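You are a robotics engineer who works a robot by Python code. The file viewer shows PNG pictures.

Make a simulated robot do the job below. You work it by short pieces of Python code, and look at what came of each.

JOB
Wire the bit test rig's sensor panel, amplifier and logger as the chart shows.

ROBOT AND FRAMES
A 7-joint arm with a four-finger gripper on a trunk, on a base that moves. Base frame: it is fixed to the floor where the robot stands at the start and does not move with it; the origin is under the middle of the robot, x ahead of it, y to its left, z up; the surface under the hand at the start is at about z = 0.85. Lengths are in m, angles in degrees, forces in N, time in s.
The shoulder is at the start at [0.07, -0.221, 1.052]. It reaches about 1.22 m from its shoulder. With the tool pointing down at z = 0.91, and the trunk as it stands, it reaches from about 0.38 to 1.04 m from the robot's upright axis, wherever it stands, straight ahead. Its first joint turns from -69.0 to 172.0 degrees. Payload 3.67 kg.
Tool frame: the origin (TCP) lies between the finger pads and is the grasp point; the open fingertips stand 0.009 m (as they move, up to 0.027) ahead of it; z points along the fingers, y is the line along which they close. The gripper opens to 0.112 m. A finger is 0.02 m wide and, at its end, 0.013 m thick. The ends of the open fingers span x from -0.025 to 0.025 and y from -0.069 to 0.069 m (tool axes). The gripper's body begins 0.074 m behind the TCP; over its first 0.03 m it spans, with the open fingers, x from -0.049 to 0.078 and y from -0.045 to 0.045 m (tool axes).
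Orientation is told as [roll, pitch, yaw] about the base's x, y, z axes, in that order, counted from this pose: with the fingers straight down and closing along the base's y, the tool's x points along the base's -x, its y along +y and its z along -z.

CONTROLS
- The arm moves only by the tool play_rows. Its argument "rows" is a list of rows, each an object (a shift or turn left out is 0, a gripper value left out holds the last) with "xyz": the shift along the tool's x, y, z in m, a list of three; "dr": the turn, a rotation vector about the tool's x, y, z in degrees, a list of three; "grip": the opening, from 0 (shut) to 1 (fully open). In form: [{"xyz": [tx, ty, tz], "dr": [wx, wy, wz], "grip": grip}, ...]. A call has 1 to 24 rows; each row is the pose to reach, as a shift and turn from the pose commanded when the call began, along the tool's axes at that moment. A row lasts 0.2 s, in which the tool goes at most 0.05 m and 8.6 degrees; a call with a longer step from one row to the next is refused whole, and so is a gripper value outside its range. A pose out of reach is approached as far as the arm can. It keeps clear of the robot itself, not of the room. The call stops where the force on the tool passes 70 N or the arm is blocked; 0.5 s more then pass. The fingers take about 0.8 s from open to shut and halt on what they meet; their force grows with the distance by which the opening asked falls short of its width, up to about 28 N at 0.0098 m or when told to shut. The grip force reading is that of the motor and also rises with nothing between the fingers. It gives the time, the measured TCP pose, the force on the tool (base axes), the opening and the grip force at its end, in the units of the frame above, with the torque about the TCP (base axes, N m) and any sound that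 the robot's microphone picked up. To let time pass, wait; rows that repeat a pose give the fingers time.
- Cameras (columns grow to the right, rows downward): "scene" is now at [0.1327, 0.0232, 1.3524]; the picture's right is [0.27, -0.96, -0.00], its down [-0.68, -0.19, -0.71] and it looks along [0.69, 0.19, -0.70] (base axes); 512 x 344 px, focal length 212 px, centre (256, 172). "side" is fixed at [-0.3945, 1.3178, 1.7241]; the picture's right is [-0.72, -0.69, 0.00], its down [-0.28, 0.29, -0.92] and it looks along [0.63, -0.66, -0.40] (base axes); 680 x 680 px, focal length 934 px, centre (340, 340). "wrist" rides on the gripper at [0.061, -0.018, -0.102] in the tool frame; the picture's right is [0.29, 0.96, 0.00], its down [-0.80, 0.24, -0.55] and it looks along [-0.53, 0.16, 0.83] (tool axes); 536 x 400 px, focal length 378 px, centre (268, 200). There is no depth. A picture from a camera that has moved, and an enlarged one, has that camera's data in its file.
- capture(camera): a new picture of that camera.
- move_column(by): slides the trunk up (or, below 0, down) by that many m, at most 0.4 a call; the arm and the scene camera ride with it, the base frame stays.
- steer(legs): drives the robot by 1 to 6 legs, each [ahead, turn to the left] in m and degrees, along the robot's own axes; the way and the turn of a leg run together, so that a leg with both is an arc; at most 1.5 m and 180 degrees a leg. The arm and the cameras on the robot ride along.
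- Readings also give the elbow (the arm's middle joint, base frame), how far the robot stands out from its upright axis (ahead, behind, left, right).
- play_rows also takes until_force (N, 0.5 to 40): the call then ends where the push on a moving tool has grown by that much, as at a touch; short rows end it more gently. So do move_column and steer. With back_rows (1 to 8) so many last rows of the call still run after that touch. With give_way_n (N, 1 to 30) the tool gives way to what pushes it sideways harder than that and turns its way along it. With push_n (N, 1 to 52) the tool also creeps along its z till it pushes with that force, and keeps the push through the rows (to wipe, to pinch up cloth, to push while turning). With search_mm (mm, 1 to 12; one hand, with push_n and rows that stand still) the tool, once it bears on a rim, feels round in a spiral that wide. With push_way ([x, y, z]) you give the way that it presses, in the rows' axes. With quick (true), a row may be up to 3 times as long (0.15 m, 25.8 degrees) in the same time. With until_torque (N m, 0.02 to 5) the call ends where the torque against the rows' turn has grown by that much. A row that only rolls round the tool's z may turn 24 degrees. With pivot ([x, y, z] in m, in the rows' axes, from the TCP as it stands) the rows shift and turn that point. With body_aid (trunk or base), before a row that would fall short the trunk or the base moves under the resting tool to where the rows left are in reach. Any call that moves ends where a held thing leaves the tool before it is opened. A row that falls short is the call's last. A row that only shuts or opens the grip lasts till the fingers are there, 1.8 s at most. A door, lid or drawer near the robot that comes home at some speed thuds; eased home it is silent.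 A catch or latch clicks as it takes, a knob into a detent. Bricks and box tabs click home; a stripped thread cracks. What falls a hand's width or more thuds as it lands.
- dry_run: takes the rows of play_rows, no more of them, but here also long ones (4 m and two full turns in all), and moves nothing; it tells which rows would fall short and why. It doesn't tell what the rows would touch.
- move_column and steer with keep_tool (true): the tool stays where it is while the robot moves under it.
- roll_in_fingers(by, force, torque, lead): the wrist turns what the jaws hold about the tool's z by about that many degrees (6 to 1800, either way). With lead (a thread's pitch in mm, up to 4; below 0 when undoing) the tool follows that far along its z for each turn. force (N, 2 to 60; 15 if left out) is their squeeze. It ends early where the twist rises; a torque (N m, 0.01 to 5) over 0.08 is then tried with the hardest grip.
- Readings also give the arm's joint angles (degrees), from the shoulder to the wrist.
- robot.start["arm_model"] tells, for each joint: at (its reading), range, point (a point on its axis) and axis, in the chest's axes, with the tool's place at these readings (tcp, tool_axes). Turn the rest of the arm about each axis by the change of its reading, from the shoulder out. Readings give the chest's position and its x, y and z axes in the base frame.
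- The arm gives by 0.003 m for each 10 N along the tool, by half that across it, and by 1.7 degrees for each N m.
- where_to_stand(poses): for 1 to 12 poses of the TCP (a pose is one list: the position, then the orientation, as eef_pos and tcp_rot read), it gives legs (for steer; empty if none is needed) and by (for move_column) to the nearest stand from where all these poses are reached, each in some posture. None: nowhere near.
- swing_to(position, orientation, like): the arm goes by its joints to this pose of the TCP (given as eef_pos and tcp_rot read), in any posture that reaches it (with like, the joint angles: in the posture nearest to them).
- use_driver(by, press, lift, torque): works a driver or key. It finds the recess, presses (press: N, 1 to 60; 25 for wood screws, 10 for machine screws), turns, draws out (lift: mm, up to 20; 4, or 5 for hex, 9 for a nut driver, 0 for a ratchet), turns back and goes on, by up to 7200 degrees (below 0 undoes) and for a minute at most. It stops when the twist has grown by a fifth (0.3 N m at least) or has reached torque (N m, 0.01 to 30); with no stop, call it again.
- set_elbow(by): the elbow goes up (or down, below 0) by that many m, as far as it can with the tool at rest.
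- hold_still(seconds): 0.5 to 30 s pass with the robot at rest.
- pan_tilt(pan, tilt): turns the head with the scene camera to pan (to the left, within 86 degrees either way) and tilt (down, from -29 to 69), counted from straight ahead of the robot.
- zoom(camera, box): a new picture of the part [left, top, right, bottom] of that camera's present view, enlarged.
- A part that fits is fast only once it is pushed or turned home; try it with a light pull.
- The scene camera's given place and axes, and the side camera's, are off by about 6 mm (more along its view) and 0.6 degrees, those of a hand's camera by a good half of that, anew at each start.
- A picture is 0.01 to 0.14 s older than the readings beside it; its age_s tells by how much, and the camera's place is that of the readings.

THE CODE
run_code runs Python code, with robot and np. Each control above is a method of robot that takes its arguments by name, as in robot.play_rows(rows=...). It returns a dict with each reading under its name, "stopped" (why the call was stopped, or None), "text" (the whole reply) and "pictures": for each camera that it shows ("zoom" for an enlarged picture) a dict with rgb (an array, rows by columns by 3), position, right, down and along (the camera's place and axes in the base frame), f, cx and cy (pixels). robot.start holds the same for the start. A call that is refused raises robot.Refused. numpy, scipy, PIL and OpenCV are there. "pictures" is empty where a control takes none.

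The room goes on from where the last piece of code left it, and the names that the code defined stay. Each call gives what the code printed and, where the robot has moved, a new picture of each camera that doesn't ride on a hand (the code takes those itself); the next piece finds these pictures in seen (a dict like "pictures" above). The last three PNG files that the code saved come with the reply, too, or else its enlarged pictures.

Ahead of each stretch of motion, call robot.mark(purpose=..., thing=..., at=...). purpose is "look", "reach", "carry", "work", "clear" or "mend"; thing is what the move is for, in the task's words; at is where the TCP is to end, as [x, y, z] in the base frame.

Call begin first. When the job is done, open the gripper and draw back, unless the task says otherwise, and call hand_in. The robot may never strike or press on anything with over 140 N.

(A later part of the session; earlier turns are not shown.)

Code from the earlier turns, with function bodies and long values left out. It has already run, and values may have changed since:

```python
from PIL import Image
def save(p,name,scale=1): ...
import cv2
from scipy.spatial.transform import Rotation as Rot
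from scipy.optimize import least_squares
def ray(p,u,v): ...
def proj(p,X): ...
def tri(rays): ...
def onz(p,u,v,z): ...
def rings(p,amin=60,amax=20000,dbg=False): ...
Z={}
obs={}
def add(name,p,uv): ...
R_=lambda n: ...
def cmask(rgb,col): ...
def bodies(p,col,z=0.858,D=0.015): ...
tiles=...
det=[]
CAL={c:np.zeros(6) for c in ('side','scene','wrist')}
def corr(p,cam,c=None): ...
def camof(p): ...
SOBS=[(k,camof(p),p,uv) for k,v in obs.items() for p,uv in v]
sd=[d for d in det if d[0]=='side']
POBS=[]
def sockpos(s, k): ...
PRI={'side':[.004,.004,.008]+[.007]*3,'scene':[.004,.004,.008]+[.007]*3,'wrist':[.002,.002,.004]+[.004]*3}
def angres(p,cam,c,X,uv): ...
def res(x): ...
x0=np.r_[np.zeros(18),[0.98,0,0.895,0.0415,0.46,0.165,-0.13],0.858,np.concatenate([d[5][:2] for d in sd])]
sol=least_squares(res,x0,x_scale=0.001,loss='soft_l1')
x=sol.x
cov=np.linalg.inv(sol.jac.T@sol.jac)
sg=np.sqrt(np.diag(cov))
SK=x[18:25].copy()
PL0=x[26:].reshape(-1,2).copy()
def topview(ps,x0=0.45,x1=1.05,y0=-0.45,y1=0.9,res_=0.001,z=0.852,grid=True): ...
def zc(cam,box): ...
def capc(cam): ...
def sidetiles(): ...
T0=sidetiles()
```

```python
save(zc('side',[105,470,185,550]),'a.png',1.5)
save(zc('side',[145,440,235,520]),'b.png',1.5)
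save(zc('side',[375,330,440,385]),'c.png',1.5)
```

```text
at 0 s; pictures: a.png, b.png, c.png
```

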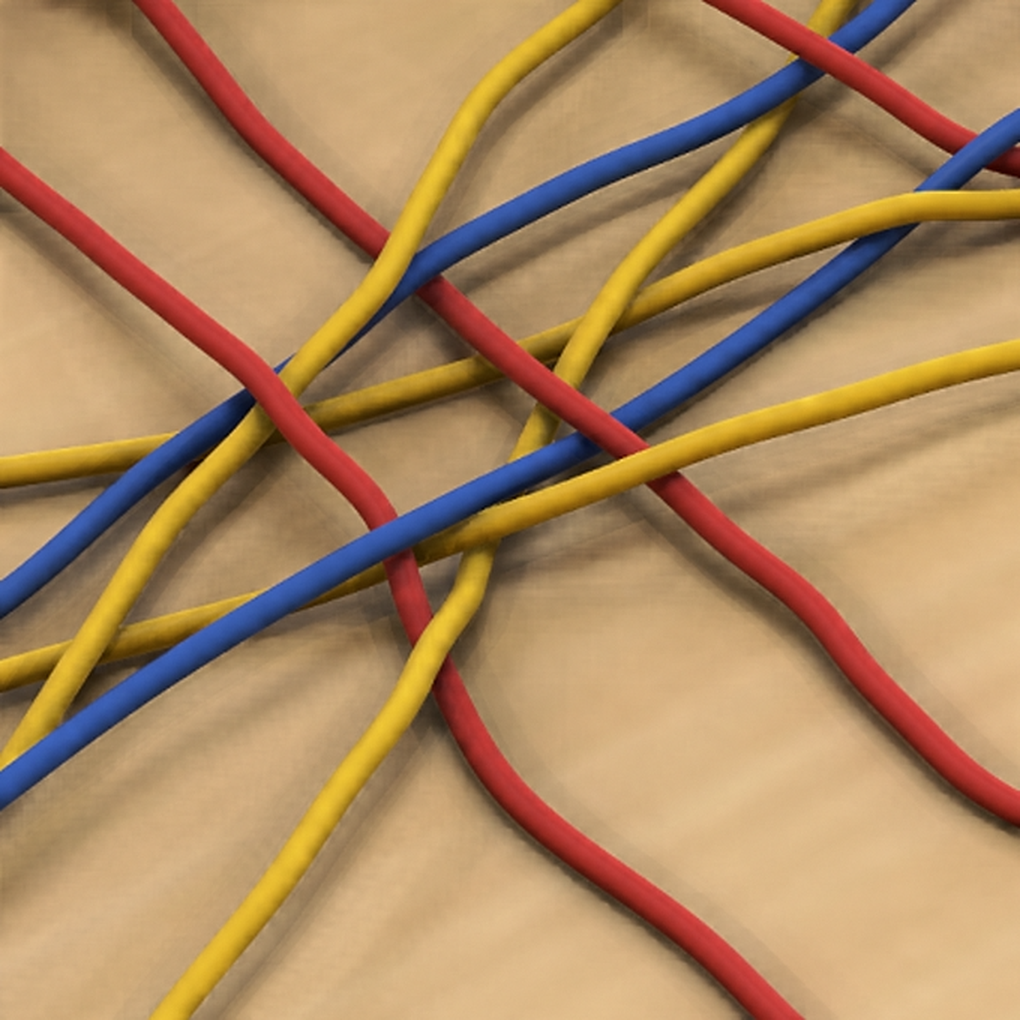

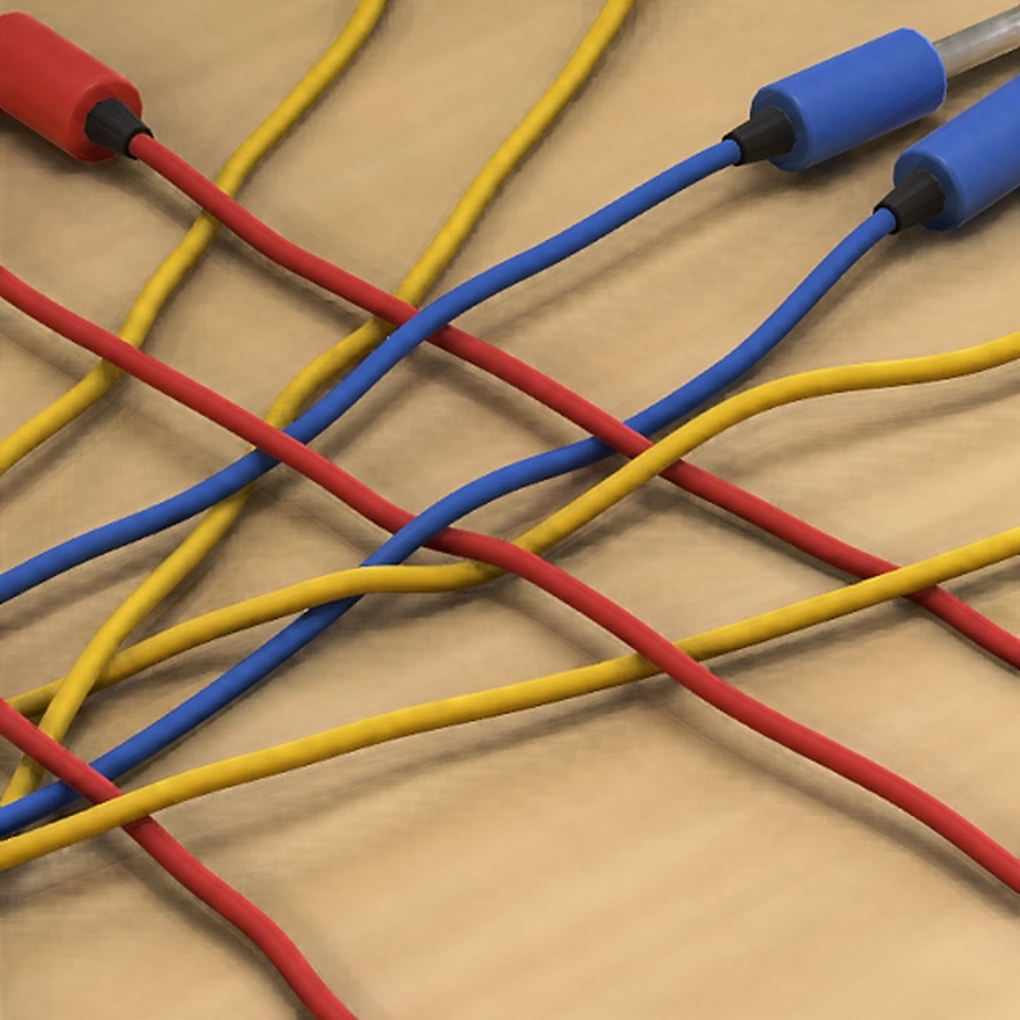

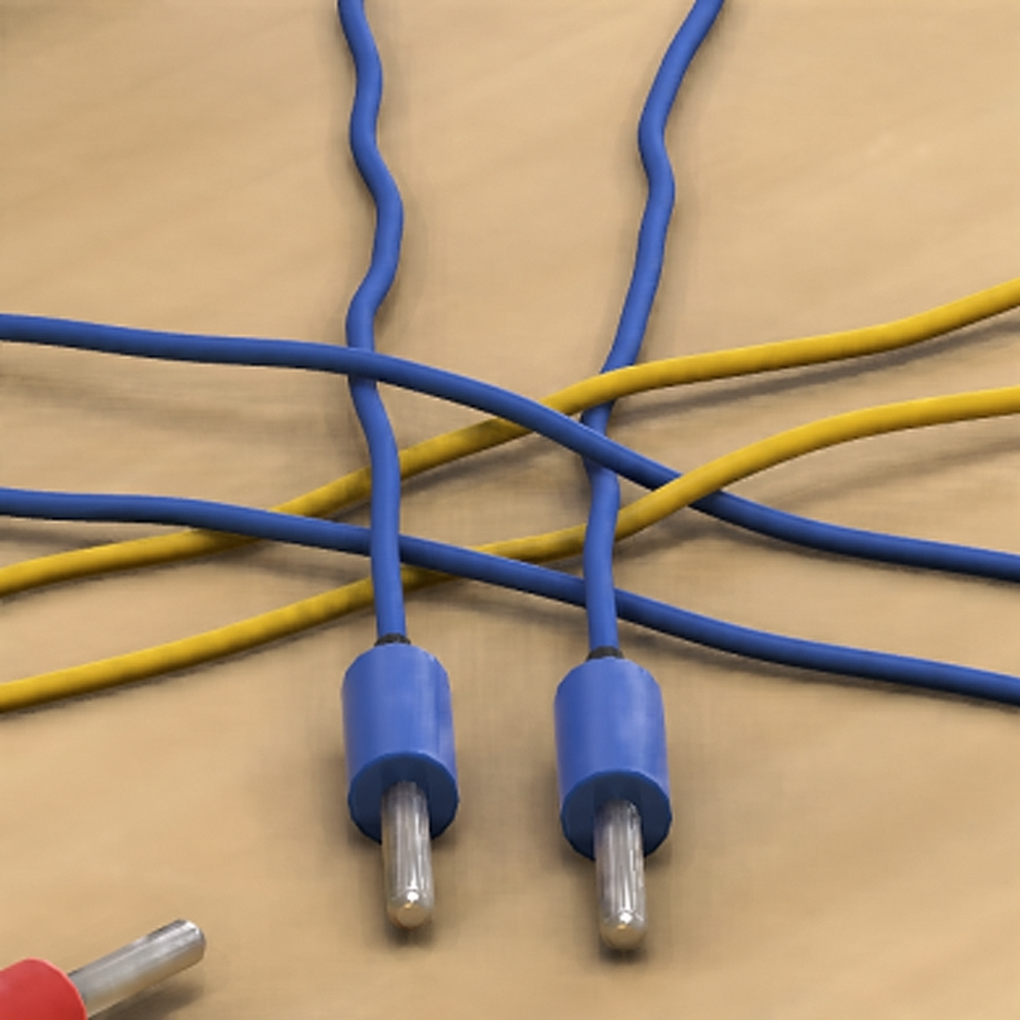

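```python
AM=robot.start['arm_model']
Q0=np.array(AM['at']);PT=np.array(AM['point']);AX=np.array(AM['axis']);AX/=np.linalg.norm(AX,axis=1)[:,None];RG=np.array(AM['range'])
RT0=np.array(AM['tool_axes']).T
def fk(q):
    R=np.eye(3);t=np.zeros(3);pts=[]
    for i in range(7):
        pts.append(R@PT[i]+t)
        Ri=Rot.from_rotvec(AX[i]*np.radians(q[i]-Q0[i])).as_matrix()
        t=t+R@(PT[i]-Ri@PT[i]);R=R@Ri
    return R@np.array(AM['tcp'])+t,R@RT0,pts
RD=np.diag([-1.,1,-1])
def Rtool(rpy): return Rot.from_euler('xyz',rpy,degrees=True).as_matrix()@RD
def ik(P,R,stand,q0):
    Rz=Rot.from_euler('z',stand[2],degrees=True).as_matrix()
    Pl=Rz.T@(np.array(P)-[stand[0],stand[1],1.05]);Rl=Rz.T@R
    def f(q):
        p,r,pts=fk(q)
        return np.r_[(p-Pl)*1000,Rot.from_matrix(r@Rl.T).as_rotvec()*300,(1-pts[3][2])*2]
    s=least_squares(f,np.clip(q0,RG[:,0]+1,RG[:,1]-1),bounds=(RG[:,0],RG[:,1]))
    return s.x,np.linalg.norm(s.fun[:6])
tests=[('R1a',[0.88,0.61,0.88],0),('S1',[0.95,0.56,0.91],0),('A3',[0.95,0.18,0.91],0),('L6',[0.95,-0.245,0.91],0),('Y1',[0.86,0.37,0.88],-60),
('Y2',[0.63,0.28,0.88],-108),('R3',[0.69,0.06,0.88],-90),('Y3',[0.74,-0.255,0.88],-108),('B3',[0.64,-0.16,0.88],-162),('B2',[0.74,-0.08,0.88],130)]
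for stand in [(0.08,0.11,45),(0.0,0.0,60),(0.09,0.17,30)]:
    print(stand)
    for n,P,yaw in tests:
        q0=Q0.copy(); q0[6]=np.clip(np.degrees(np.arctan2(P[1],P[0]-0.27))-yaw,-160,160)
        q,e=ik(P,Rtool([0,0,yaw]),stand,q0); print('  ',n,np.round(q),round(e,1))
print(robot.where_to_stand(poses=[list(P)+[0,0,y] for n,P,y in tests])['text'])
```

```text
(0.08, 0.11, 45)
   R1a [128.  -0.   0.  72.  -0. -56.  46.] 0.0
   S1 [128.   4.  -3.  68.  -0. -60.  40.] 0.0
   A3 [149.  17. -25. 101.   0. -44.  15.] 0.0
   L6 [163.  33. -60.  98.   0. -45. -20.] 0.0
   Y1 [144.   7. -10. 103.   0. -40.  93.] 0.0
   Y2 [160.   2.  -6. 136.  -0. -24. 147.] 0.0
   R3 [165.  11. -36. 140.   0. -22.  98.] 0.0
   Y3 [170.  24. -73. 125.   6. -29.  73.] 0.0
   B3 [170.  14. -70. 142.  12. -21. 125.] 0.0
   B2 [ 167.   18.  -53.  133.    0.  -25. -140.] 0.0
(0.0, 0.0, 60)
   R1a [119.  13.  -7.  52.  -0. -66.  45.] 0.0
   S1 [118.  18.  -9.  46.  -0. -71.  40.] 0.0
   A3 [147.  26. -34.  89.   0. -49.  18.] 0.0
   L6 [168.  39. -71.  91.   0. -49. -15.] 0.0
   Y1 [140.  18. -20.  90.   0. -47.  94.] 0.0
   Y2 [156.   9. -19. 126.  -0. -29. 147.] 0.0
   R3 [164.  16. -44. 131.   0. -26. 103.] 0.0
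   Y3 [170.  27. -81. 121.  12. -32.  76.] 0.0
   B3 [170.  17. -75. 138.  13. -24. 134.] 0.0
   B2 [ 168.   22.  -61.  126.    0.  -29. -133.] 0.0
(0.09, 0.17, 30)
   R1a [128. -11.   9.  70.  -0. -57.  44.] 0.0
   S1 [127.  -7.   5.  65.  -0. -61.  38.] 0.0
   A3 [144.  10. -13.  98.   0. -45.  14.] 0.0
   L6 [153.  29. -43.  93.   0. -47. -21.] 0.0
   Y1 [142.  -0.   1. 100.   0. -42.  91.] 0.0
   Y2 [159.  -2.   5. 134.  -0. -25. 144.] 0.0
   R3 [162.   8. -23. 137.  -0. -23.  96.] 0.0
   Y3 [165.  23. -56. 122.   0. -31.  79.] 0.0
   B3 [169.  15. -53. 139.   0. -22. 137.] 0.0
   B2 [ 162.   15.  -39.  130.    0.  -27. -141.] 0.0
legs: [[0.0, 63.4], [0.3354, 0.0], [0.0, -48.4]]
by: 0.0
at 0 s; pictures: scene, side
```

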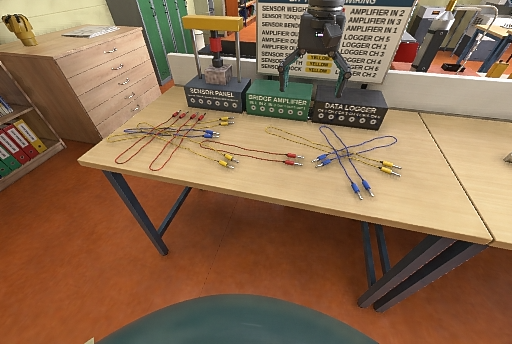

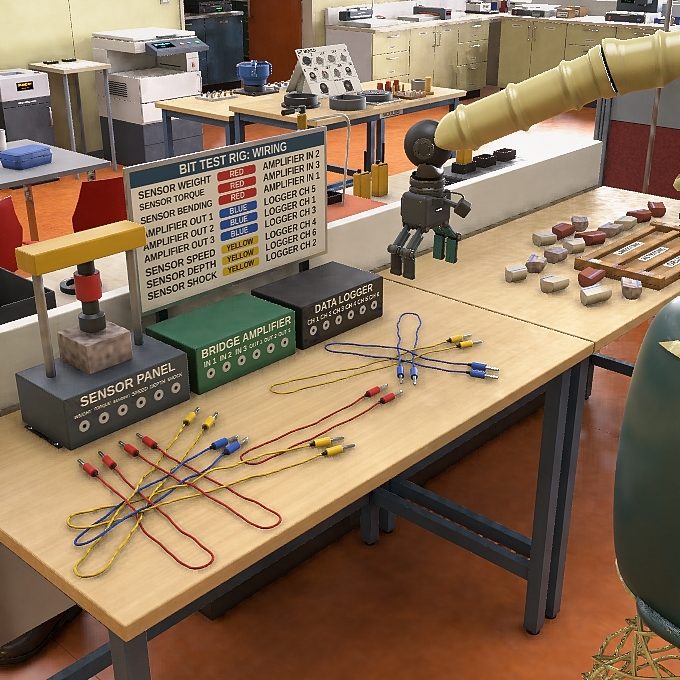

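```python
robot.mark(purpose='reach',thing='yellow lead at the sensor panel',at=[0.56,0.56,1.15])
r=robot.steer(legs=[[0,75],[0.19,0],[0,-40]]); print(r['text'])
robot.mark(purpose='look',thing='leads and sockets',at=list(r['eef_pos']))
r=robot.pan_tilt(pan=-35,tilt=36); print(r['text'])
ST=r
```

```text
clock: 6.8
eef_pos: [0.5586, 0.5606, 1.1512]
tcp_rot: [0.1, -0.1, 34.8]
ft_force: [-0.5, -0.1, -0.9]
ft_torque: [-0.06, 0.02, 0.0]
opening: 0.112
gripper_force: 0.2
joint angles: [165.6, -3.3, 24.7, 100.9, -3.3, -64.6, 26.2]
elbow: [0.3397, 0.1683, 1.5455]
trunk travel left (down, up): [-0.5, 0.34]
robot x, y, heading: [0.0466, 0.1852, 34.9]
stands out: [0.699, 0.28, 0.3, 0.3]
chest position: [0.0481, 0.1813, 1.0519]
chest axes: [[0.821, 0.571, -0.0001], [-0.571, 0.821, 0.0], [0.0001, 0.0001, 1.0]]
head pan, tilt: [15.8, 44.6]
clock: 8.3
eef_pos: [0.5585, 0.5608, 1.1512]
tcp_rot: [0.1, -0.1, 34.8]
ft_force: [-0.1, 0.4, -0.2]
ft_torque: [0.02, 0.01, -0.01]
opening: 0.112
gripper_force: 0.1
joint angles: [165.6, -3.3, 24.7, 100.9, -3.3, -64.6, 26.2]
elbow: [0.3397, 0.1683, 1.5455]
trunk travel left (down, up): [-0.5, 0.34]
robot x, y, heading: [0.0466, 0.1852, 35.0]
stands out: [0.699, 0.28, 0.3, 0.3]
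chest position: [0.0482, 0.1811, 1.0519]
chest axes: [[0.8204, 0.5718, -0.0001], [-0.5718, 0.8204, 0.0002], [0.0002, -0.0001, 1.0]]
head pan, tilt: [-34.9, 36.1]
at 8 s; pictures: scene, side
```

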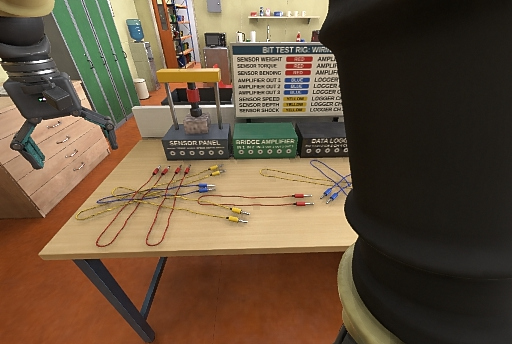

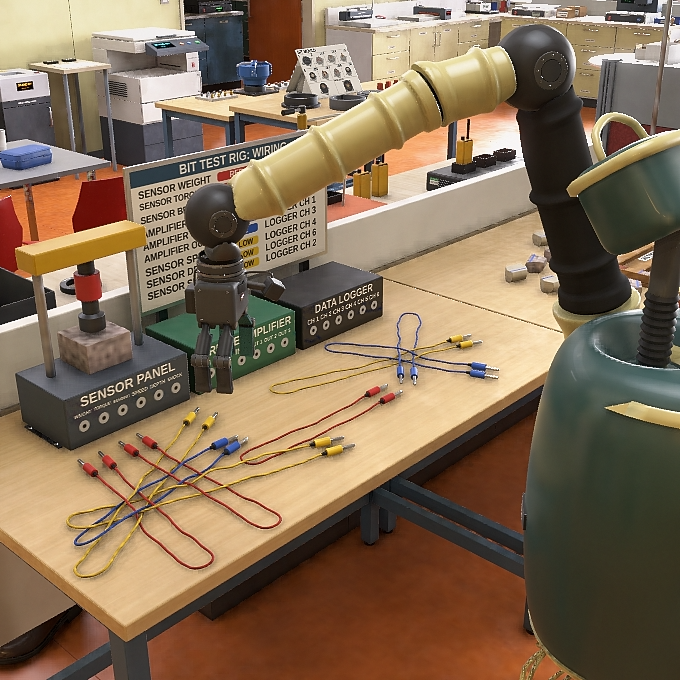

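```python
w1=capc('wrist'); save(w1,'a.png',2)
def zat(cam,X,half=0.05,base=None):
    b=base if base is not None else capc(cam)
    u,v=proj(b,X); d=(np.array(X)-b['position'])@b['along']; H,W=b['rgb'].shape[:2]
    hh=max(half*b['f']/d,H/12); hw=hh*W/H
    hw=min(hw,W/2);hh=min(hh,H/2)
    u=np.clip(u,hw,W-hw); v=np.clip(v,hh,H-hh)
    return zc(cam,[u-hw,v-hh,u+hw,v+hh])
def support(pts,dirs): return (pts@dirs.T).max(0)
DIRS=np.stack([np.cos(np.arange(48)*np.pi/24),np.sin(np.arange(48)*np.pi/24)],1)
TH=np.arange(40)*np.pi/20
def axis_of(yaw,pitch=0):
    y,p=np.radians(yaw),np.radians(pitch); return np.array([np.cos(y)*np.cos(p),np.sin(y)*np.cos(p),np.sin(p)])
def cyl(C,a,r,L,ch=0.0006):
    e1=np.cross(a,[0,0,1.]);e1/=np.linalg.norm(e1);e2=np.cross(a,e1)
    ring=np.outer(np.cos(TH),e1)+np.outer(np.sin(TH),e2)
    return np.concatenate([C+a*s*(L/2-d)+ring*(r-ch+d) for s in(-1,1) for d in (0,ch)])
def ymask(rgb):
    f=cv2.GaussianBlur(rgb,(0,0),0.7).astype(float)+1e-3
    hsv=cv2.cvtColor(f.astype(np.uint8),cv2.COLOR_RGB2HSV).astype(float);H=hsv[...,0]*2;S=hsv[...,1]/255;V=hsv[...,2]/255
    score=(f[...,1]-f[...,2])/f[...,0]
    return ((score>0.43)&(H>36)&(H<60)&(V>0.25)).astype(np.uint8)
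def mask_of(p,col): return ymask(p['rgb']) if col=='y' else cmask(p['rgb'],col)
def blob(p,col,C,r=0.0075):
    m=mask_of(p,col); uv=proj(p,C); s=p['f']/((C-p['position'])@p['along'])
    k=int(0.0065*s)|1
    el=lambda k:cv2.getStructuringElement(cv2.MORPH_ELLIPSE,(k,k))
    m=cv2.morphologyEx(m,cv2.MORPH_CLOSE,el(max(3,int(0.001*s)|1)))
    mo=cv2.morphologyEx(m,cv2.MORPH_OPEN,el(k))
    n,lab,st,ce=cv2.connectedComponentsWithStats(mo)
    if n<2: return None
    i=1+np.argmin(np.linalg.norm(ce[1:]-uv,axis=1))
    if np.linalg.norm(ce[i]-uv)/s>0.02: return None
    mm=cv2.dilate((lab==i).astype(np.uint8),el(max(3,int(0.0028*s)|1)))&m
    return np.argwhere(mm)[:,::-1]+0.5
RB,LB,LP=0.0075,0.029,0.030
def sil_res(p,h,C,a,r,L):
    s=p['f']/((C-p['position'])@p['along'])
    return (support(proj(p,cyl(C,a,r,L)),DIRS)-h-0.5)/s
def fitplug(ps,col,C0,yaw0,z=None,free_size=False,free_pitch=False):
    H=[]
    for p in ps:
        b=blob(p,col,np.array(C0))
        if b is not None: H.append((p,support(b,DIRS)))
    if not H: return None
    def un(x):
        return np.r_[x[:2],x[2] if z is None else z],x[3]*1000,(x[4]*1000 if free_pitch else 0),(x[5] if free_size else RB),(x[6] if free_size else LB)
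    def f(x):
        C,yaw,pit,r,L=un(x)
        return np.concatenate([sil_res(p,h,C,axis_of(yaw,pit),r,L) for p,h in H]+[(x-x0)*1e-3])/0.0003
    x0=np.r_[C0,yaw0/1000,0,RB,LB]
    s=least_squares(f,x0,x_scale=0.001,loss='cauchy')
    C,yaw,pit,r,L=un(s.x)
    return dict(C=C,yaw=yaw,pitch=pit,r=r,L=L,rms=np.sqrt(np.mean(f(s.x)**2))*0.3,n=len(H),col=col,H=H)
def overlay(p,F,size=340,half=0.05):
    im=p['rgb'].copy(); a=axis_of(F['yaw'],F['pitch']); C=F['C']
    for pts in (cyl(C,a,F['r'],F['L']),cyl(C+a*(F['L']+LP)/2,a,0.0031,LP,0.002)):
        hull=cv2.convexHull(((proj(p,pts)-0.5)*16).astype(np.int32)); cv2.polylines(im,[hull],True,(0,255,0),1,cv2.LINE_AA,4)
    u,v=proj(p,C+a*0.008); s=p['f']/((C-p['position'])@p['along'])*half
    return np.array(Image.fromarray(im).crop((int(u-s),int(v-s),int(u+s),int(v+s))).resize((size,size),Image.LANCZOS))
def sheet(ims,name,n=4):
    ims=list(ims)
    while len(ims)%n: ims.append(np.zeros_like(ims[0]))
    Image.fromarray(np.vstack([np.hstack(ims[i:i+n]) for i in range(0,len(ims),n)])).save(name)
PLG={'R2b':(0,0),'R2a':(1,0),'R1b':(2,-3),'R1a':(3,0),'B1a':(4,-90),'B1b':(5,-80),'Y1a':(6,-60),'Y1b':(7,-60),'R3a':(8,-90),'R3b':(9,-90),'Y2a':(10,-110),'Y2b':(11,-105),'B3a':(12,-163),'B2a':(13,130),'B2b':(14,130),'B3b':(15,-163),'Y3a':(16,-108),'Y3b':(17,-110)}
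SIDE=capc('side'); FP={}; ims=[]
for n,(i,yaw) in PLG.items():
    C=np.r_[PL0[i],0.8578]; p=zat('side',C,base=SIDE)
    F=fitplug([p],n[0].lower(),C,yaw,z=0.8578,free_size=True); FP[n]=F
    print(n,F['C'],round(F['yaw'],1),round(F['r'],4),round(F['L'],4),round(F['rms'],2)); ims.append(overlay(p,F,220,0.04))
sheet(ims,'b.png',6)
```

```text
R2b [0.8947 0.4845 0.8578] -2.4 0.0072 0.0246 0.41
R2a [0.8961 0.5233 0.8578] -1.7 0.0072 0.0233 0.42
R1b [0.8899 0.574  0.8578] -9.6 0.0073 0.0232 0.43
R1a [0.892  0.6114 0.8578] -5.1 0.0072 0.0234 0.41
B1a [0.7958 0.3975 0.8578] -93.0 0.0071 0.0259 0.27
B1b [0.7681 0.392  0.8578] -80.8 0.0071 0.0258 0.35
Y1a [0.913  0.3757 0.8578] -60.6 0.0077 0.0226 0.55
Y1b [0.8731 0.3618 0.8578] -60.6 0.0077 0.0225 0.53
R3a [0.7335 0.0496 0.8578] -91.0 0.0074 0.0257 0.36
R3b [0.6931 0.0512 0.8578] -90.8 0.0075 0.0255 0.37
Y2a [0.662  0.2682 0.8578] -105.1 0.006 0.0295 0.3
Y2b [0.6272 0.2735 0.8578] -103.8 0.0071 0.028 0.77
B3a [ 0.6504 -0.1937  0.8578] -161.2 0.0068 0.0288 0.18
B2a [ 0.7562 -0.0598  0.8578] 132.4 0.0071 0.0232 0.61
B2b [ 0.7323 -0.0757  0.8578] 131.4 0.0072 0.0235 0.51
B3b [ 0.6291 -0.1606  0.8578] -161.6 0.0069 0.0287 0.19
Y3a [ 0.774  -0.2769  0.8578] -106.5 0.0071 0.0268 0.29
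Y3b [ 0.7383 -0.2665  0.8578] -111.5 0.007 0.0271 0.35
at 8 s; pictures: a.png, b.png
```

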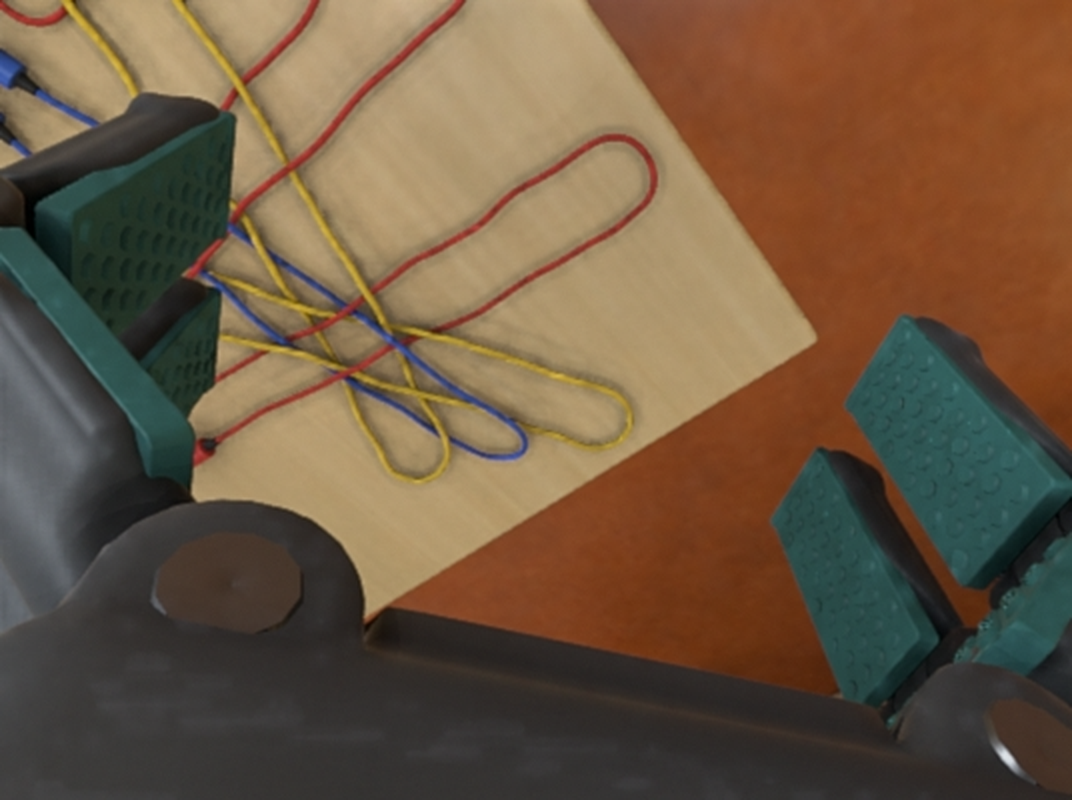

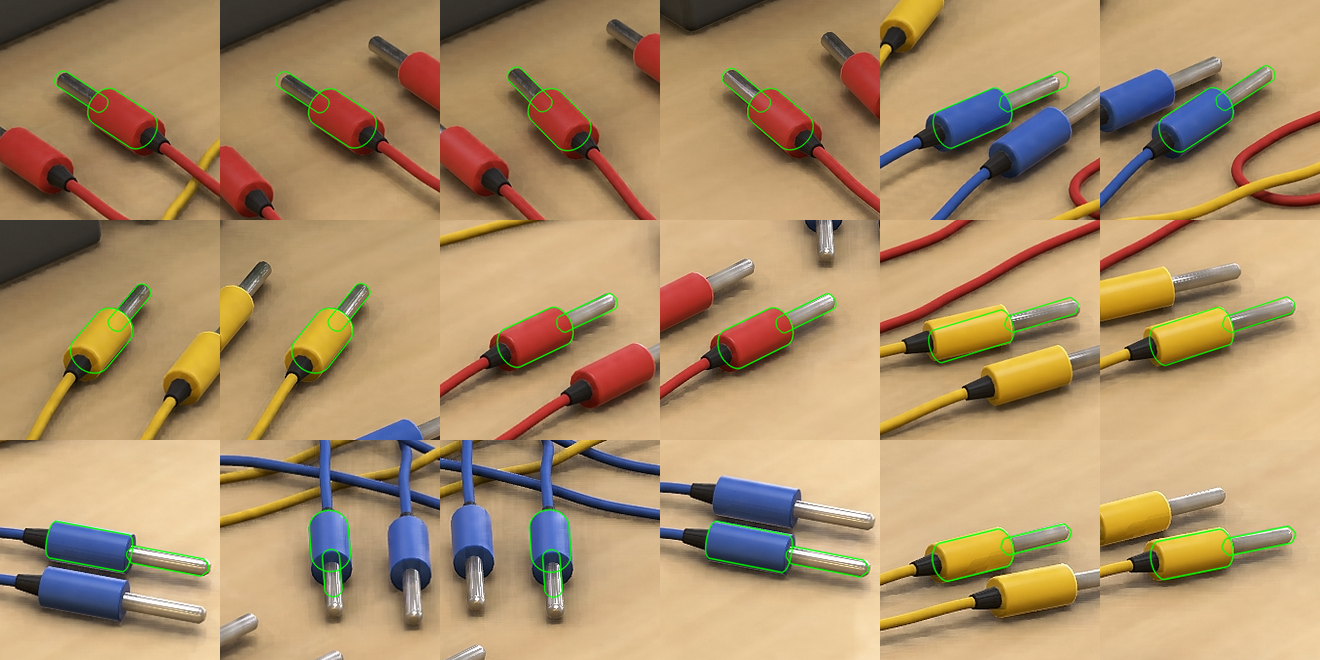

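```python
from scipy.ndimage import map_coordinates
def feat(p,col):
    key='feat'+col
    if key not in p:
        f=cv2.GaussianBlur(p['rgb'].astype(np.float32),(0,0),0.9); s=f.sum(2)+25
        p[key]={'r':(f[...,0]-f[...,1]*0.9-f[...,2]*0.1)/s,'b':(f[...,2]-f[...,0])/s,'y':(f[...,1]*0.8+f[...,0]*0.2-f[...,2])/s*1.5}[col]
    return p[key]
def boot_pts(C,a,L): return np.concatenate([cyl(C-a*(L/2+0.0005),a,0.0043,0.001,0.0001),cyl(C-a*(L/2+0.011),a,0.0028,0.001,0.0001)])
def edges(p,col,C,a,r,L,rng,excl=None):
    uv=proj(p,cyl(C,a,r,L)); s=p['f']/((C-p['position'])@p['along'])
    hull=cv2.convexHull(uv.astype(np.float32))[:,0].astype(float)
    hull=np.vstack([hull,hull[:1]]); seg=np.linalg.norm(np.diff(hull,axis=0),axis=1); cs=np.r_[0,np.cumsum(seg)]
    t=np.linspace(0,cs[-1],90,endpoint=False)
    at=lambda t:np.stack([np.interp(t%cs[-1],cs,hull[:,k]) for k in(0,1)],1)
    P=at(t); T=at(t+1)-at(t-1); N=np.stack([T[:,1],-T[:,0]],1); N/=np.linalg.norm(N,axis=1)[:,None]
    N*=np.sign(((P-P.mean(0))*N).sum(1))[:,None]
    view=C-p['position']; view/=np.linalg.norm(view)
    ex=[]
    if view@a>-0.15: ex.append(cv2.convexHull(proj(p,boot_pts(C,a,L)).astype(np.float32)))
    if view@a<0.15: ex.append(cv2.convexHull(proj(p,cyl(C+a*(L+LP)/2,a,0.0033,LP)).astype(np.float32)))
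    keep=np.array([all(cv2.pointPolygonTest(e,(float(q[0]),float(q[1])),True)<-0.0007*s for e in ex) for q in P])
    d=np.arange(-rng*s,rng*s+.01,0.5); G=P[:,None]+N[:,None]*d[None,:,None]-0.5
    Fm=feat(p,col); V=map_coordinates(Fm,[G[...,1],G[...,0]],order=1,mode='nearest')
    w=max(2,int(0.0004*s*2)); g=np.zeros_like(V); g[:,w:-w]=V[:,:-2*w]-V[:,2*w:]
    g2=g*np.exp(-0.5*(d/(rng*s))**2); j=g2.argmax(1); gm=g[np.arange(len(j)),j]
    h,wd=Fm.shape; keep&=(gm>0.05)&(j>w)&(j<len(d)-w-1)&(P[:,0]>2)&(P[:,0]<wd-2)&(P[:,1]>2)&(P[:,1]<h-2)
    E=P+N*d[j][:,None]
    if excl is not None: keep&=~excl(E)
    return E[keep],N[keep]
def edge_res(p,E,N,C,a,r,L):
    s=p['f']/((C-p['position'])@p['along'])
    return (support(proj(p,cyl(C,a,r,L)),N)-(E*N).sum(1))/s
def fitplug2(ps,col,C0,yaw0,z=None,free_size=False,free_pitch=False,pitch0=0,rngs=(0.004,0.003,0.002,0.0012,0.0012)):
    def un(x): return np.r_[x[:2],x[2] if z is None else z],x[3]*1000,(x[4]*1000 if free_pitch else pitch0),(x[5] if free_size else RB),(x[6] if free_size else LB)
    x0=np.r_[C0,yaw0/1000,pitch0/1000,RB,LB]; x=x0.copy()
    for rng in rngs:
        C,yaw,pit,r,L=un(x)
        H=[(p,)+edges(p,col,C,axis_of(yaw,pit),r,L,rng) for p in ps]; H=[h for h in H if len(h[1])>5]
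        if not H: return None
        def f(x):
            C,yaw,pit,r,L=un(x)
            return np.concatenate([edge_res(p,E,N,C,axis_of(yaw,pit),r,L) for p,E,N in H]+[(x-x0)*1e-2])/(rng/6)
        x=least_squares(f,x,x_scale=0.001,loss='cauchy').x
    C,yaw,pit,r,L=un(x)
    return dict(C=C,yaw=yaw,pitch=pit,r=r,L=L,rms=np.median(np.abs(f(x)[:-7]))*rng/6*1000,n=[len(h[1]) for h in H],col=col,H=H)
RB,LB=0.0072,0.029
ims=[]
for n,F0 in list(FP.items()):
    p=F0['H'][0][0]
    F=fitplug2([p],n[0].lower(),F0['C'],F0['yaw'],z=0.8578,free_size=True); FP[n]=F
    print(n,F['C'],round(F['yaw'],1),round(F['r'],4),round(F['L'],4),round(F['rms'],2),F['n']); ims.append(overlay(p,F,220,0.04))
pw=corr(Z['p2'],'wrist')
for n in('R3a','R3b','B2a','B2b'):
    F=fitplug2([pw],n[0].lower(),FP[n]['C'],FP[n]['yaw'],z=0.8578,free_size=True)
    print(n,F['C'],round(F['yaw'],1),round(F['r'],4),round(F['L'],4),round(F['rms'],2),F['n']); ims.append(overlay(pw,F,220,0.04))
sheet(ims,'b.png',6)
```

```text
R2b [0.8916 0.485  0.8578] -3.3 0.0072 0.03 0.01 [79]
R2a [0.8929 0.5237 0.8578] -2.7 0.0071 0.0292 0.07 [79]
R1b [0.8862 0.5748 0.8578] -9.7 0.0071 0.0301 0.06 [79]
R1a [0.8883 0.6121 0.8578] -5.7 0.0073 0.0298 0.1 [79]
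B1a [0.7954 0.3992 0.8578] -94.3 0.0072 0.0286 0.06 [79]
B1b [0.7674 0.3942 0.8578] -79.2 0.0072 0.0302 0.03 [80]
Y1a [0.9118 0.3788 0.8578] -60.0 0.0071 0.0304 0.07 [80]
Y1b [0.8716 0.3651 0.8578] -60.2 0.0071 0.0305 0.08 [80]
R3a [0.7335 0.0518 0.8578] -89.7 0.0071 0.0301 0.03 [79]
R3b [0.6933 0.0531 0.8578] -90.2 0.0071 0.0301 0.03 [79]
Y2a [0.6652 0.2671 0.8578] -112.6 0.0071 0.0298 0.04 [80]
Y2b [0.6279 0.2746 0.8578] -105.1 0.0075 0.0294 0.03 [79]
B3a [ 0.6503 -0.1933  0.8578] -163.2 0.0068 0.0289 0.04 [79]
B2a [ 0.7522 -0.0556  0.8578] 131.9 0.0071 0.0347 0.02 [79]
B2b [ 0.7285 -0.0717  0.8578] 130.9 0.0072 0.0353 0.04 [80]
B3b [ 0.6291 -0.1613  0.8578] -162.9 0.0075 0.0296 0.11 [81]
Y3a [ 0.7748 -0.2753  0.8578] -106.9 0.0067 0.0305 0.09 [79]
Y3b [ 0.7392 -0.2653  0.8578] -113.2 0.0067 0.0302 0.07 [79]
R3a [0.7344 0.0483 0.8578] -88.7 0.0071 0.0294 0.03 [72]
R3b [0.6942 0.0494 0.8578] -89.5 0.0069 0.0295 0.07 [70]
B2a [ 0.7529 -0.0572  0.8578] 134.7 0.007 0.0305 0.13 [81]
B2b [ 0.7289 -0.073   0.8578] 133.4 0.0071 0.0306 0.03 [82]
at 8 s; pictures: b.png
```

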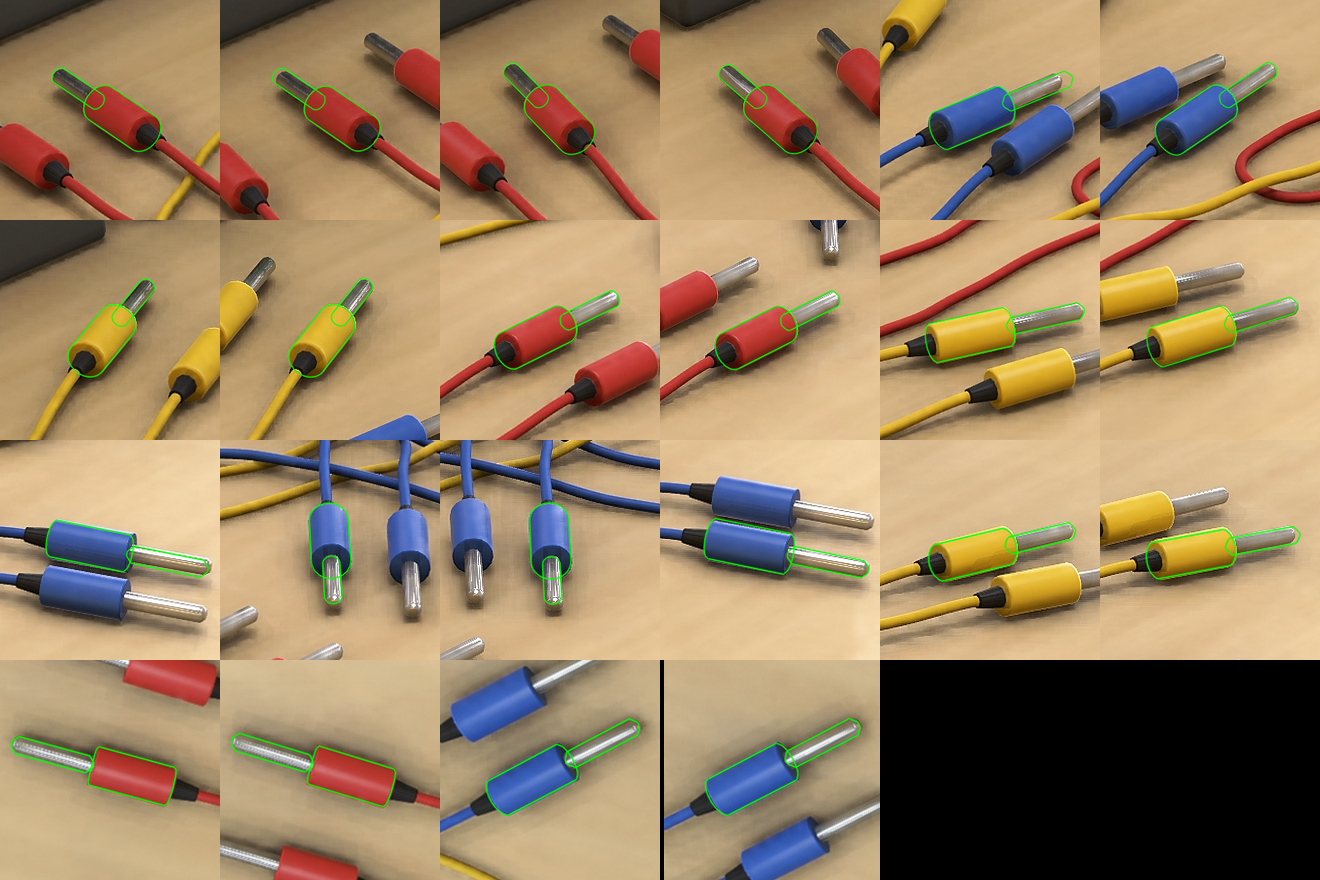

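```python
RB,LB,LP=0.007,0.030,0.030
def uncorr(p,cam,c):
    Rn=np.stack([p['right'],p['down'],p['along']],1); Rg=Rn@Rot.from_rotvec(c[3:]).as_matrix().T
    q=dict(p); q['position']=p['position']-Rg@c[:3]; q['right'],q['down'],q['along']=Rg.T; return q
def light(p): return {k:p[k] for k in('position','right','down','along','f','cx','cy')}
def raw(p,cam): return light(uncorr(p,cam,CAL[cam]))
SOBS=[(k,cam,light(p),uv) for k,cam,p,uv in SOBS]
POBS=[]  # (name,cam,rawpic,uv,sigma)
def addplug(name,cam,p,F,sig=0.0003): POBS.append((name,cam,raw(p,cam),proj(p,F['C']),sig))
ZP=0.8578
SC=capc('scene'); ims=[]
for n,F0 in list(FP.items()):
    p=F0['H'][0][0]; col=n[0].lower()
    F=fitplug2([p],col,F0['C'],F0['yaw'],z=ZP,free_pitch=True); FP[n]=F; addplug(n,'side',p,F,0.0003)
    s=f"{n} {F['C']} {F['yaw']:.1f} {F['pitch']:.1f}"
    if F['C'][1]>0:
        p=zat('scene',F['C'],base=SC); G=fitplug2([p],col,F['C'],F['yaw'],z=ZP,rngs=(0.006,0.004,0.003,0.002,0.002))
        addplug(n,'scene',p,G,0.0004); s+=f"  scene {G['C']} {G['yaw']:.1f} {G['rms']:.2f}"; ims.append(overlay(p,G,220,0.04))
    for d in det:
        if d[0]!='side' and d[1]==col:
            p=corr(d[2],d[0])
            if np.linalg.norm(onz(p,d[3],d[4],ZP)-F['C'])<0.01:
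                G=fitplug2([p],col,F['C'],F['yaw'],z=ZP,rngs=(0.006,0.004,0.003,0.002,0.002))
                addplug(n,d[0],p,G,0.0004); s+=f"  {d[0]}0 {G['C']} {G['yaw']:.1f}"
    print(s)
def addsock(cam,p,tol=0.012,names=None):
    n=0
    for q in rings(p,amax=90000):
        ks=names or [b+str(i) for b in 'SAL' for i in range(1,7)]
        def dist(k):
            X=sockpos(SK,k); return np.linalg.norm(proj(p,X)-q[:2])*((X-p['position'])@p['along'])/p['f']
        k=min(ks,key=dist); X=sockpos(SK,k); D=max(q[2],q[3])*((X-p['position'])@p['along'])/p['f']
        if dist(k)<tol and 0.018<D<0.03: SOBS.append((k,cam,raw(p,cam),np.array(q[:2]))); n+=1; print('   ',k,round(dist(k)*1000,1),round(D*1000,1),end=';')
    return n
for k in('S2','S5','A2','A5','L2'): addsock('scene',zat('scene',sockpos(SK,k),base=SC))
sheet(ims,'b.png',6)
```

```text
R2b [0.8916 0.4849 0.8578] -3.5 1.6  scene [0.8928 0.485  0.8578] -3.7 0.07  scene0 [0.8914 0.4838 0.8578] -3.8
R2a [0.8929 0.5237 0.8578] -3.7 -0.6  scene [0.8938 0.5247 0.8578] -5.1 0.07  scene0 [0.8922 0.5232 0.8578] -6.7
R1b [0.8861 0.5748 0.8578] -9.0 1.4  scene [0.8875 0.5749 0.8578] -9.7 0.03  scene0 [0.8861 0.5734 0.8578] -8.8
R1a [0.8883 0.612  0.8578] -4.7 1.2  scene [0.8899 0.6122 0.8578] -4.8 0.01  scene0 [0.8877 0.6102 0.8578] -4.8
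B1a [0.7954 0.3994 0.8578] -90.6 -5.5  scene [0.7971 0.4009 0.8578] -93.4 0.01
B1b [0.7674 0.3943 0.8578] -81.0 2.5  scene [0.7694 0.3943 0.8578] -87.0 0.38
Y1a [0.9118 0.3789 0.8578] -61.1 1.5  scene [0.9126 0.3783 0.8578] -63.2 0.32  scene0 [0.9111 0.377  0.8578] -66.7
Y1b [0.8715 0.3651 0.8578] -61.1 1.1  scene [0.873  0.3644 0.8578] -68.9 0.31  scene0 [0.8718 0.3635 0.8578] -63.5
R3a [0.7335 0.0518 0.8578] -90.8 0.4  scene [0.735  0.0504 0.8578] -90.8 0.24  scene0 [0.7337 0.0498 0.8578] -91.7  wrist0 [0.7344 0.0485 0.8578] -91.1
R3b [0.6933 0.0531 0.8578] -90.8 0.9  scene [0.6949 0.0515 0.8578] -91.5 0.09  scene0 [0.6938 0.0512 0.8578] -92.7  wrist0 [0.6941 0.0495 0.8578] -93.7
Y2a [0.6652 0.2672 0.8578] -113.7 0.1  scene [0.6667 0.2669 0.8578] -118.8 0.45  scene0 [0.6652 0.2652 0.8578] -113.4  scene0 [0.6653 0.2661 0.8578] -114.7  wrist0 [0.6649 0.2635 0.8578] -116.5
Y2b [0.6285 0.2742 0.8578] -110.1 -1.0  scene [0.6295 0.2738 0.8578] -113.3 0.37  scene0 [0.6285 0.2724 0.8578] -111.3  wrist0 [0.6281 0.2703 0.8578] -111.7
B3a [ 0.6497 -0.1935  0.8578] -163.2 -0.0  scene0 [ 0.6507 -0.1967  0.8578] -161.4
B2a [ 0.7522 -0.0556  0.8578] 132.3 -6.6  scene0 [ 0.7527 -0.0564  0.8578] 137.7  wrist0 [ 0.7529 -0.0572  0.8578] 135.4
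B2b [ 0.7285 -0.0716  0.8578] 131.7 -7.8  scene0 [ 0.7294 -0.0724  0.8578] 136.4  wrist0 [ 0.729  -0.0732  0.8578] 135.7
B3b [ 0.6287 -0.1607  0.8578] -166.9 -0.7  scene0 [ 0.6293 -0.1635  0.8578] -161.7
Y3a [ 0.7747 -0.2753  0.8578] -106.9 -0.0  scene0 [ 0.775  -0.2774  0.8578] -110.3
Y3b [ 0.7392 -0.2653  0.8578] -113.2 -0.0  scene0 [ 0.7407 -0.2676  0.8578] -110.7
    S1 1.1 21.8;    S2 1.1 22.0;    S3 1.1 21.6;    S4 1.1 21.2;    S5 1.1 21.1;    S6 1.0 21.1;    S1 1.2 22.0;    S2 1.1 21.6;    S3 1.1 21.3;    S4 1.1 21.2;    S5 1.1 21.3;    S6 1.1 21.0;    A1 1.1 20.1;    A2 1.1 20.6;    S5 1.2 21.3;    S6 1.0 21.2;    A1 1.0 20.6;    A2 1.0 20.8;    A3 1.1 20.6;    A4 1.0 20.7;    A5 1.1 20.7;    A6 1.1 20.9;    A1 1.1 20.6;    A2 1.0 20.6;    A3 1.1 20.4;    A4 1.1 20.6;    A5 1.1 20.9;    A6 1.1 20.8;    L1 1.3 21.0;    L2 1.2 21.7;    A5 1.1 20.9;    A6 1.1 20.7;    L1 1.3 21.0;    L2 1.2 21.7;    L3 1.3 21.6;    L4 1.3 21.8;    L5 2.8 19.7;
at 8 s; pictures: b.png
```

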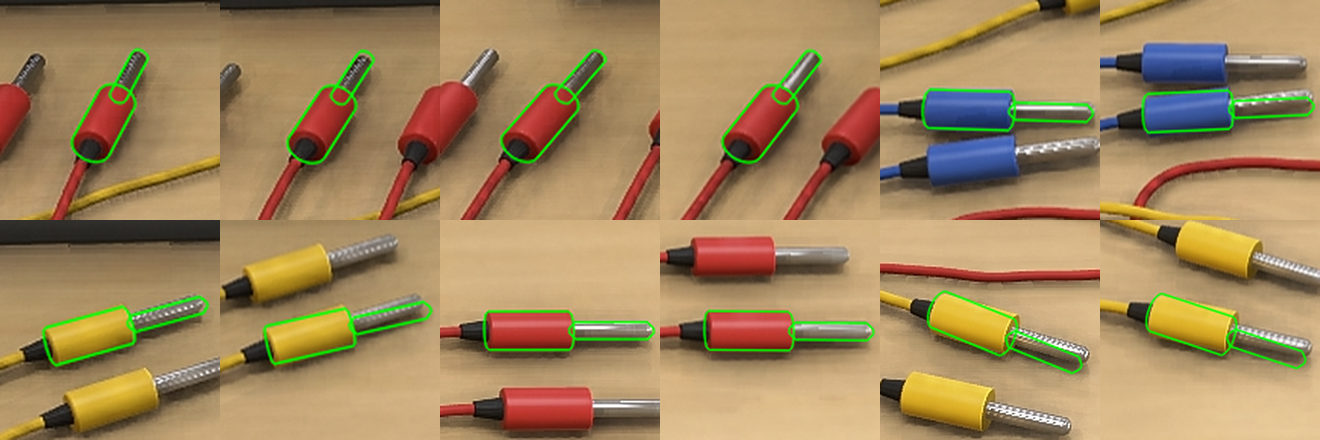

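```python
def sockpos(s,k):
    # s: x0,ang,z,pitch,yS,yA,yL,dxS,dxL
    b='SAL'.index(k[0]); y=s[4+b]-(int(k[1])-3.5)*s[3]
    dx=0 if len(s)<9 else (s[7],0,s[8])[b]
    return np.array([s[0]+dx+np.tan(s[1])*(y-0.17),y,s[2]])
if len(SK)==7: SK=np.r_[SK,0,0]
ZPRI=[0.857,0.003]
def runBA(verbose=True):
    global SK,ZP
    names=sorted({o[0] for o in POBS}); idx={n:i for i,n in enumerate(names)}
    def prep(L):
        Rg=np.array([np.stack([o[2]['right'],o[2]['down'],o[2]['along']],1) for o in L]); U,_,Vt=np.linalg.svd(Rg)
        return (U@Vt,np.array([o[2]['position'] for o in L]),np.array([[(o[3][0]-o[2]['cx'])/o[2]['f'],(o[3][1]-o[2]['cy'])/o[2]['f']] for o in L]),np.array([list(CAL).index(o[1]) for o in L]))
    def rr(pre,X,C):
        Rg,P,n,ci=pre; d=np.einsum('nji,nj->ni',Rg,X-P)-C[ci,:3]
        d=np.einsum('nji,nj->ni',Rot.from_rotvec(C[:,3:]).as_matrix()[ci],d)
        return d[:,:2]-n*d[:,2:]
    ps,pp=prep(SOBS),prep(POBS); pi=np.array([idx[o[0]] for o in POBS]); sg=np.array([o[4] for o in POBS])
    ks=[b+str(i) for b in 'SAL' for i in range(1,7)]; si=np.array([ks.index(o[0]) for o in SOBS])
    pri=np.array([PRI[c] for c in CAL])
    def parts(x):
        C=x[:18].reshape(3,6); s=x[18:27]; P=np.c_[x[28:].reshape(-1,2),np.full(len(names),x[27])]
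        SX=np.array([sockpos(s,k) for k in ks])
        return C,rr(ps,SX[si],C),rr(pp,P[pi],C)
    def f(x):
        C,a,b=parts(x)
        return np.r_[(C/pri).ravel(),(x[27]-ZPRI[0])/ZPRI[1],x[25:27]/0.001,a.ravel()/0.0003,(b/sg[:,None]).ravel()]
    P0=[]
    for n in names:
        o=[o for o in POBS if o[0]==n][0]; P0.append(onz(corr(o[2],o[1]),*o[3],ZP)[:2])
    x0=np.r_[np.concatenate(list(CAL.values())),SK,ZP,np.concatenate(P0)]
    sol=least_squares(f,x0,x_scale=0.001,loss='soft_l1'); x=sol.x
    sd=np.sqrt(np.diag(np.linalg.inv(sol.jac.T@sol.jac)))
    for c,v in zip(list(CAL),x[:18].reshape(3,6)): CAL[c]=v.copy()
    SK=x[18:27].copy(); ZP=x[27]; C,a,b=parts(x)
    if verbose:
        print(C); print('SK',SK,'ZP',round(ZP,4)); print('sd',sd[18:28])
        for i,c in enumerate(CAL): print(c,'sock rms',np.sqrt(np.mean(a[ps[3]==i]**2)).round(5),'plug rms',np.sqrt(np.mean(b[pp[3]==i]**2)).round(5))
    return dict(zip(names,x[28:].reshape(-1,2)))
PXY=runBA()
print(PXY['Y1a'],PXY['Y1b'],sockpos(SK,'S4'))
# ---- motion helpers
def upd(r):
    global ST
    ST=r; return r
def cur():
    return np.array(ST['eef_pos']),Rtool(ST['tcp_rot'])
def RY(yaw,pitch=0):  # pitch>0: nose (tool -x) up
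    return Rot.from_euler('z',yaw,degrees=True).as_matrix()@Rot.from_euler('y',-pitch,degrees=True).as_matrix()@RD
def yawpitch(R):
    a=-R[:,0]; return np.degrees(np.arctan2(a[1],a[0])),np.degrees(np.arcsin(a[2]))
def curyaw():
    P,R=cur(); y,p=yawpitch(R)
    az=np.degrees(np.arctan2(P[1]-0.04,P[0]-0.23)); est=az-ST['joint angles'][6]
    return y+360*np.round((est-y)/360),p
def torow(P,R,P0,R0,g=None):
    d={'xyz':[float(v) for v in R0.T@(P-P0)],'dr':[float(v) for v in np.degrees(Rot.from_matrix(R0.T@R).as_rotvec())]}
    if g is not None: d['grip']=float(np.clip(g,0,1))
    return d
def plan(wps,yaw,pitch=0,vmax=0.042,wmax=8.0,rad=0.04,yawspan=(0,1),opening=None,gspan=(0.0,0.6),nmin=3,ease=(3,4)):
    P0,R0=cur(); y0,p0=curyaw()
    W=[P0]+[np.array(w,float) for w in wps]; pts=[W[0]]
    for i in range(1,len(W)-1):
        a,b=W[i-1]-W[i],W[i+1]-W[i]; la,lb=np.linalg.norm(a),np.linalg.norm(b)
        ra=min(rad,la*(0.9 if i==1 else 0.5)); rb=min(rad,lb*(0.9 if i==len(W)-2 else 0.5))
        for t in np.linspace(0,1,15): pts.append(W[i]+(1-t)**2*a/la*ra+t**2*b/lb*rb)
    pts.append(W[-1]); pts=np.array(pts); s=np.r_[0,np.cumsum(np.linalg.norm(np.diff(pts,axis=0),axis=1)+1e-9)]
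    u=np.linspace(0,1,400); Pp=np.stack([np.interp(u*s[-1],s,pts[:,k]) for k in range(3)],1)
    fr=np.clip((u-yawspan[0])/(yawspan[1]-yawspan[0]),0,1); fr=0.6*fr+0.4*(3*fr**2-2*fr**3)
    Y=y0+(yaw-y0)*fr; Pi=p0+(pitch-p0)*fr
    cost=np.r_[0,np.cumsum(np.maximum(np.linalg.norm(np.diff(Pp,axis=0),axis=1)/vmax,np.hypot(np.diff(Y),np.diff(Pi))/wmax)+1e-9)]
    n=nmin
    while True:
        k=np.arange(n)+1.; v=np.minimum(1,np.minimum(k/ease[0],(n+1-k)/ease[1]))
        if v.sum()>=cost[-1]: break
        n+=1
    uu=np.interp(np.cumsum(v)/v.sum()*cost[-1],cost,u); out=[]
    g0=ST['opening']/0.112
    for i,t in enumerate(uu):
        g=None
        if opening is not None:
            fg=np.clip(((i+1)/n-gspan[0])/(gspan[1]-gspan[0]),0,1); g=None if fg==0 else g0+(opening/0.112-g0)*fg
        out.append((np.array([np.interp(t,u,Pp[:,k]) for k in range(3)]),RY(np.interp(t,u,Y),np.interp(t,u,Pi)),g))
    return out
def brief(r):
    print('t',r['clock'],'pos',r['eef_pos'],'rot',r['tcp_rot'],'F',r['ft_force'],'T',r['ft_torque'],'open',r['opening'],'gf',r['gripper_force'],'stop',r['stopped'])
    extra=[l for l in r['text'].split('\n') if not l.startswith(('clock','eef_pos','tcp_rot','ft_force','ft_torque','opening','gripper_force','elbow','trunk travel','robot x','stands out','chest','head pan'))]
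    print('   ',' | '.join(extra))
def play(poses,dry=False,**kw):
    n=len(poses); m=int(np.ceil(n/24)); size=int(np.ceil(n/m))
    for i in range(0,n,size):
        P0,R0=cur(); rows=[torow(P,R,P0,R0,g) for P,R,g in poses[i:i+size]]
        if dry: print(robot.dry_run(rows=rows)['text']); return
        r=upd(robot.play_rows(rows=rows,**kw)); brief(r)
        if r['stopped']: break
    return r
a=axis_of(-61); G=np.r_[PXY['Y1a'],0]+a*(LB/2-0.003-0.025)
pp=plan([[G[0]-0.03,G[1]+0.02,1.0],[G[0],G[1],0.935]],-61,opening=0.027,yawspan=(0,0.9),rad=0.08)
print(G,len(pp)); play(pp,dry=True)
```

```text
[[-0.0003  0.0011  0.0058 -0.0012 -0.0007  0.0032]
 [ 0.006   0.0037 -0.0021  0.0077  0.009   0.0093]
 [-0.0005  0.0032 -0.004   0.0071 -0.0047 -0.01  ]]
SK [ 0.9932 -0.0186  0.8897  0.0419  0.4547  0.1552 -0.1442 -0.0001  0.    ] ZP 0.8568
sd [0.0012 0.0025 0.0022 0.0001 0.0023 0.0019 0.0017 0.0003 0.0003 0.0022]
side sock rms 3e-05 plug rms 0.00018
scene sock rms 0.00017 plug rms 0.00026
wrist sock rms 8e-05 plug rms 9e-05
[0.918  0.3746] [0.8778 0.3607] [0.9882 0.4337 0.8897]
[0.9117 0.386  0.    ] 16
every row is in reach
at 8 s; pictures: scene, side
```

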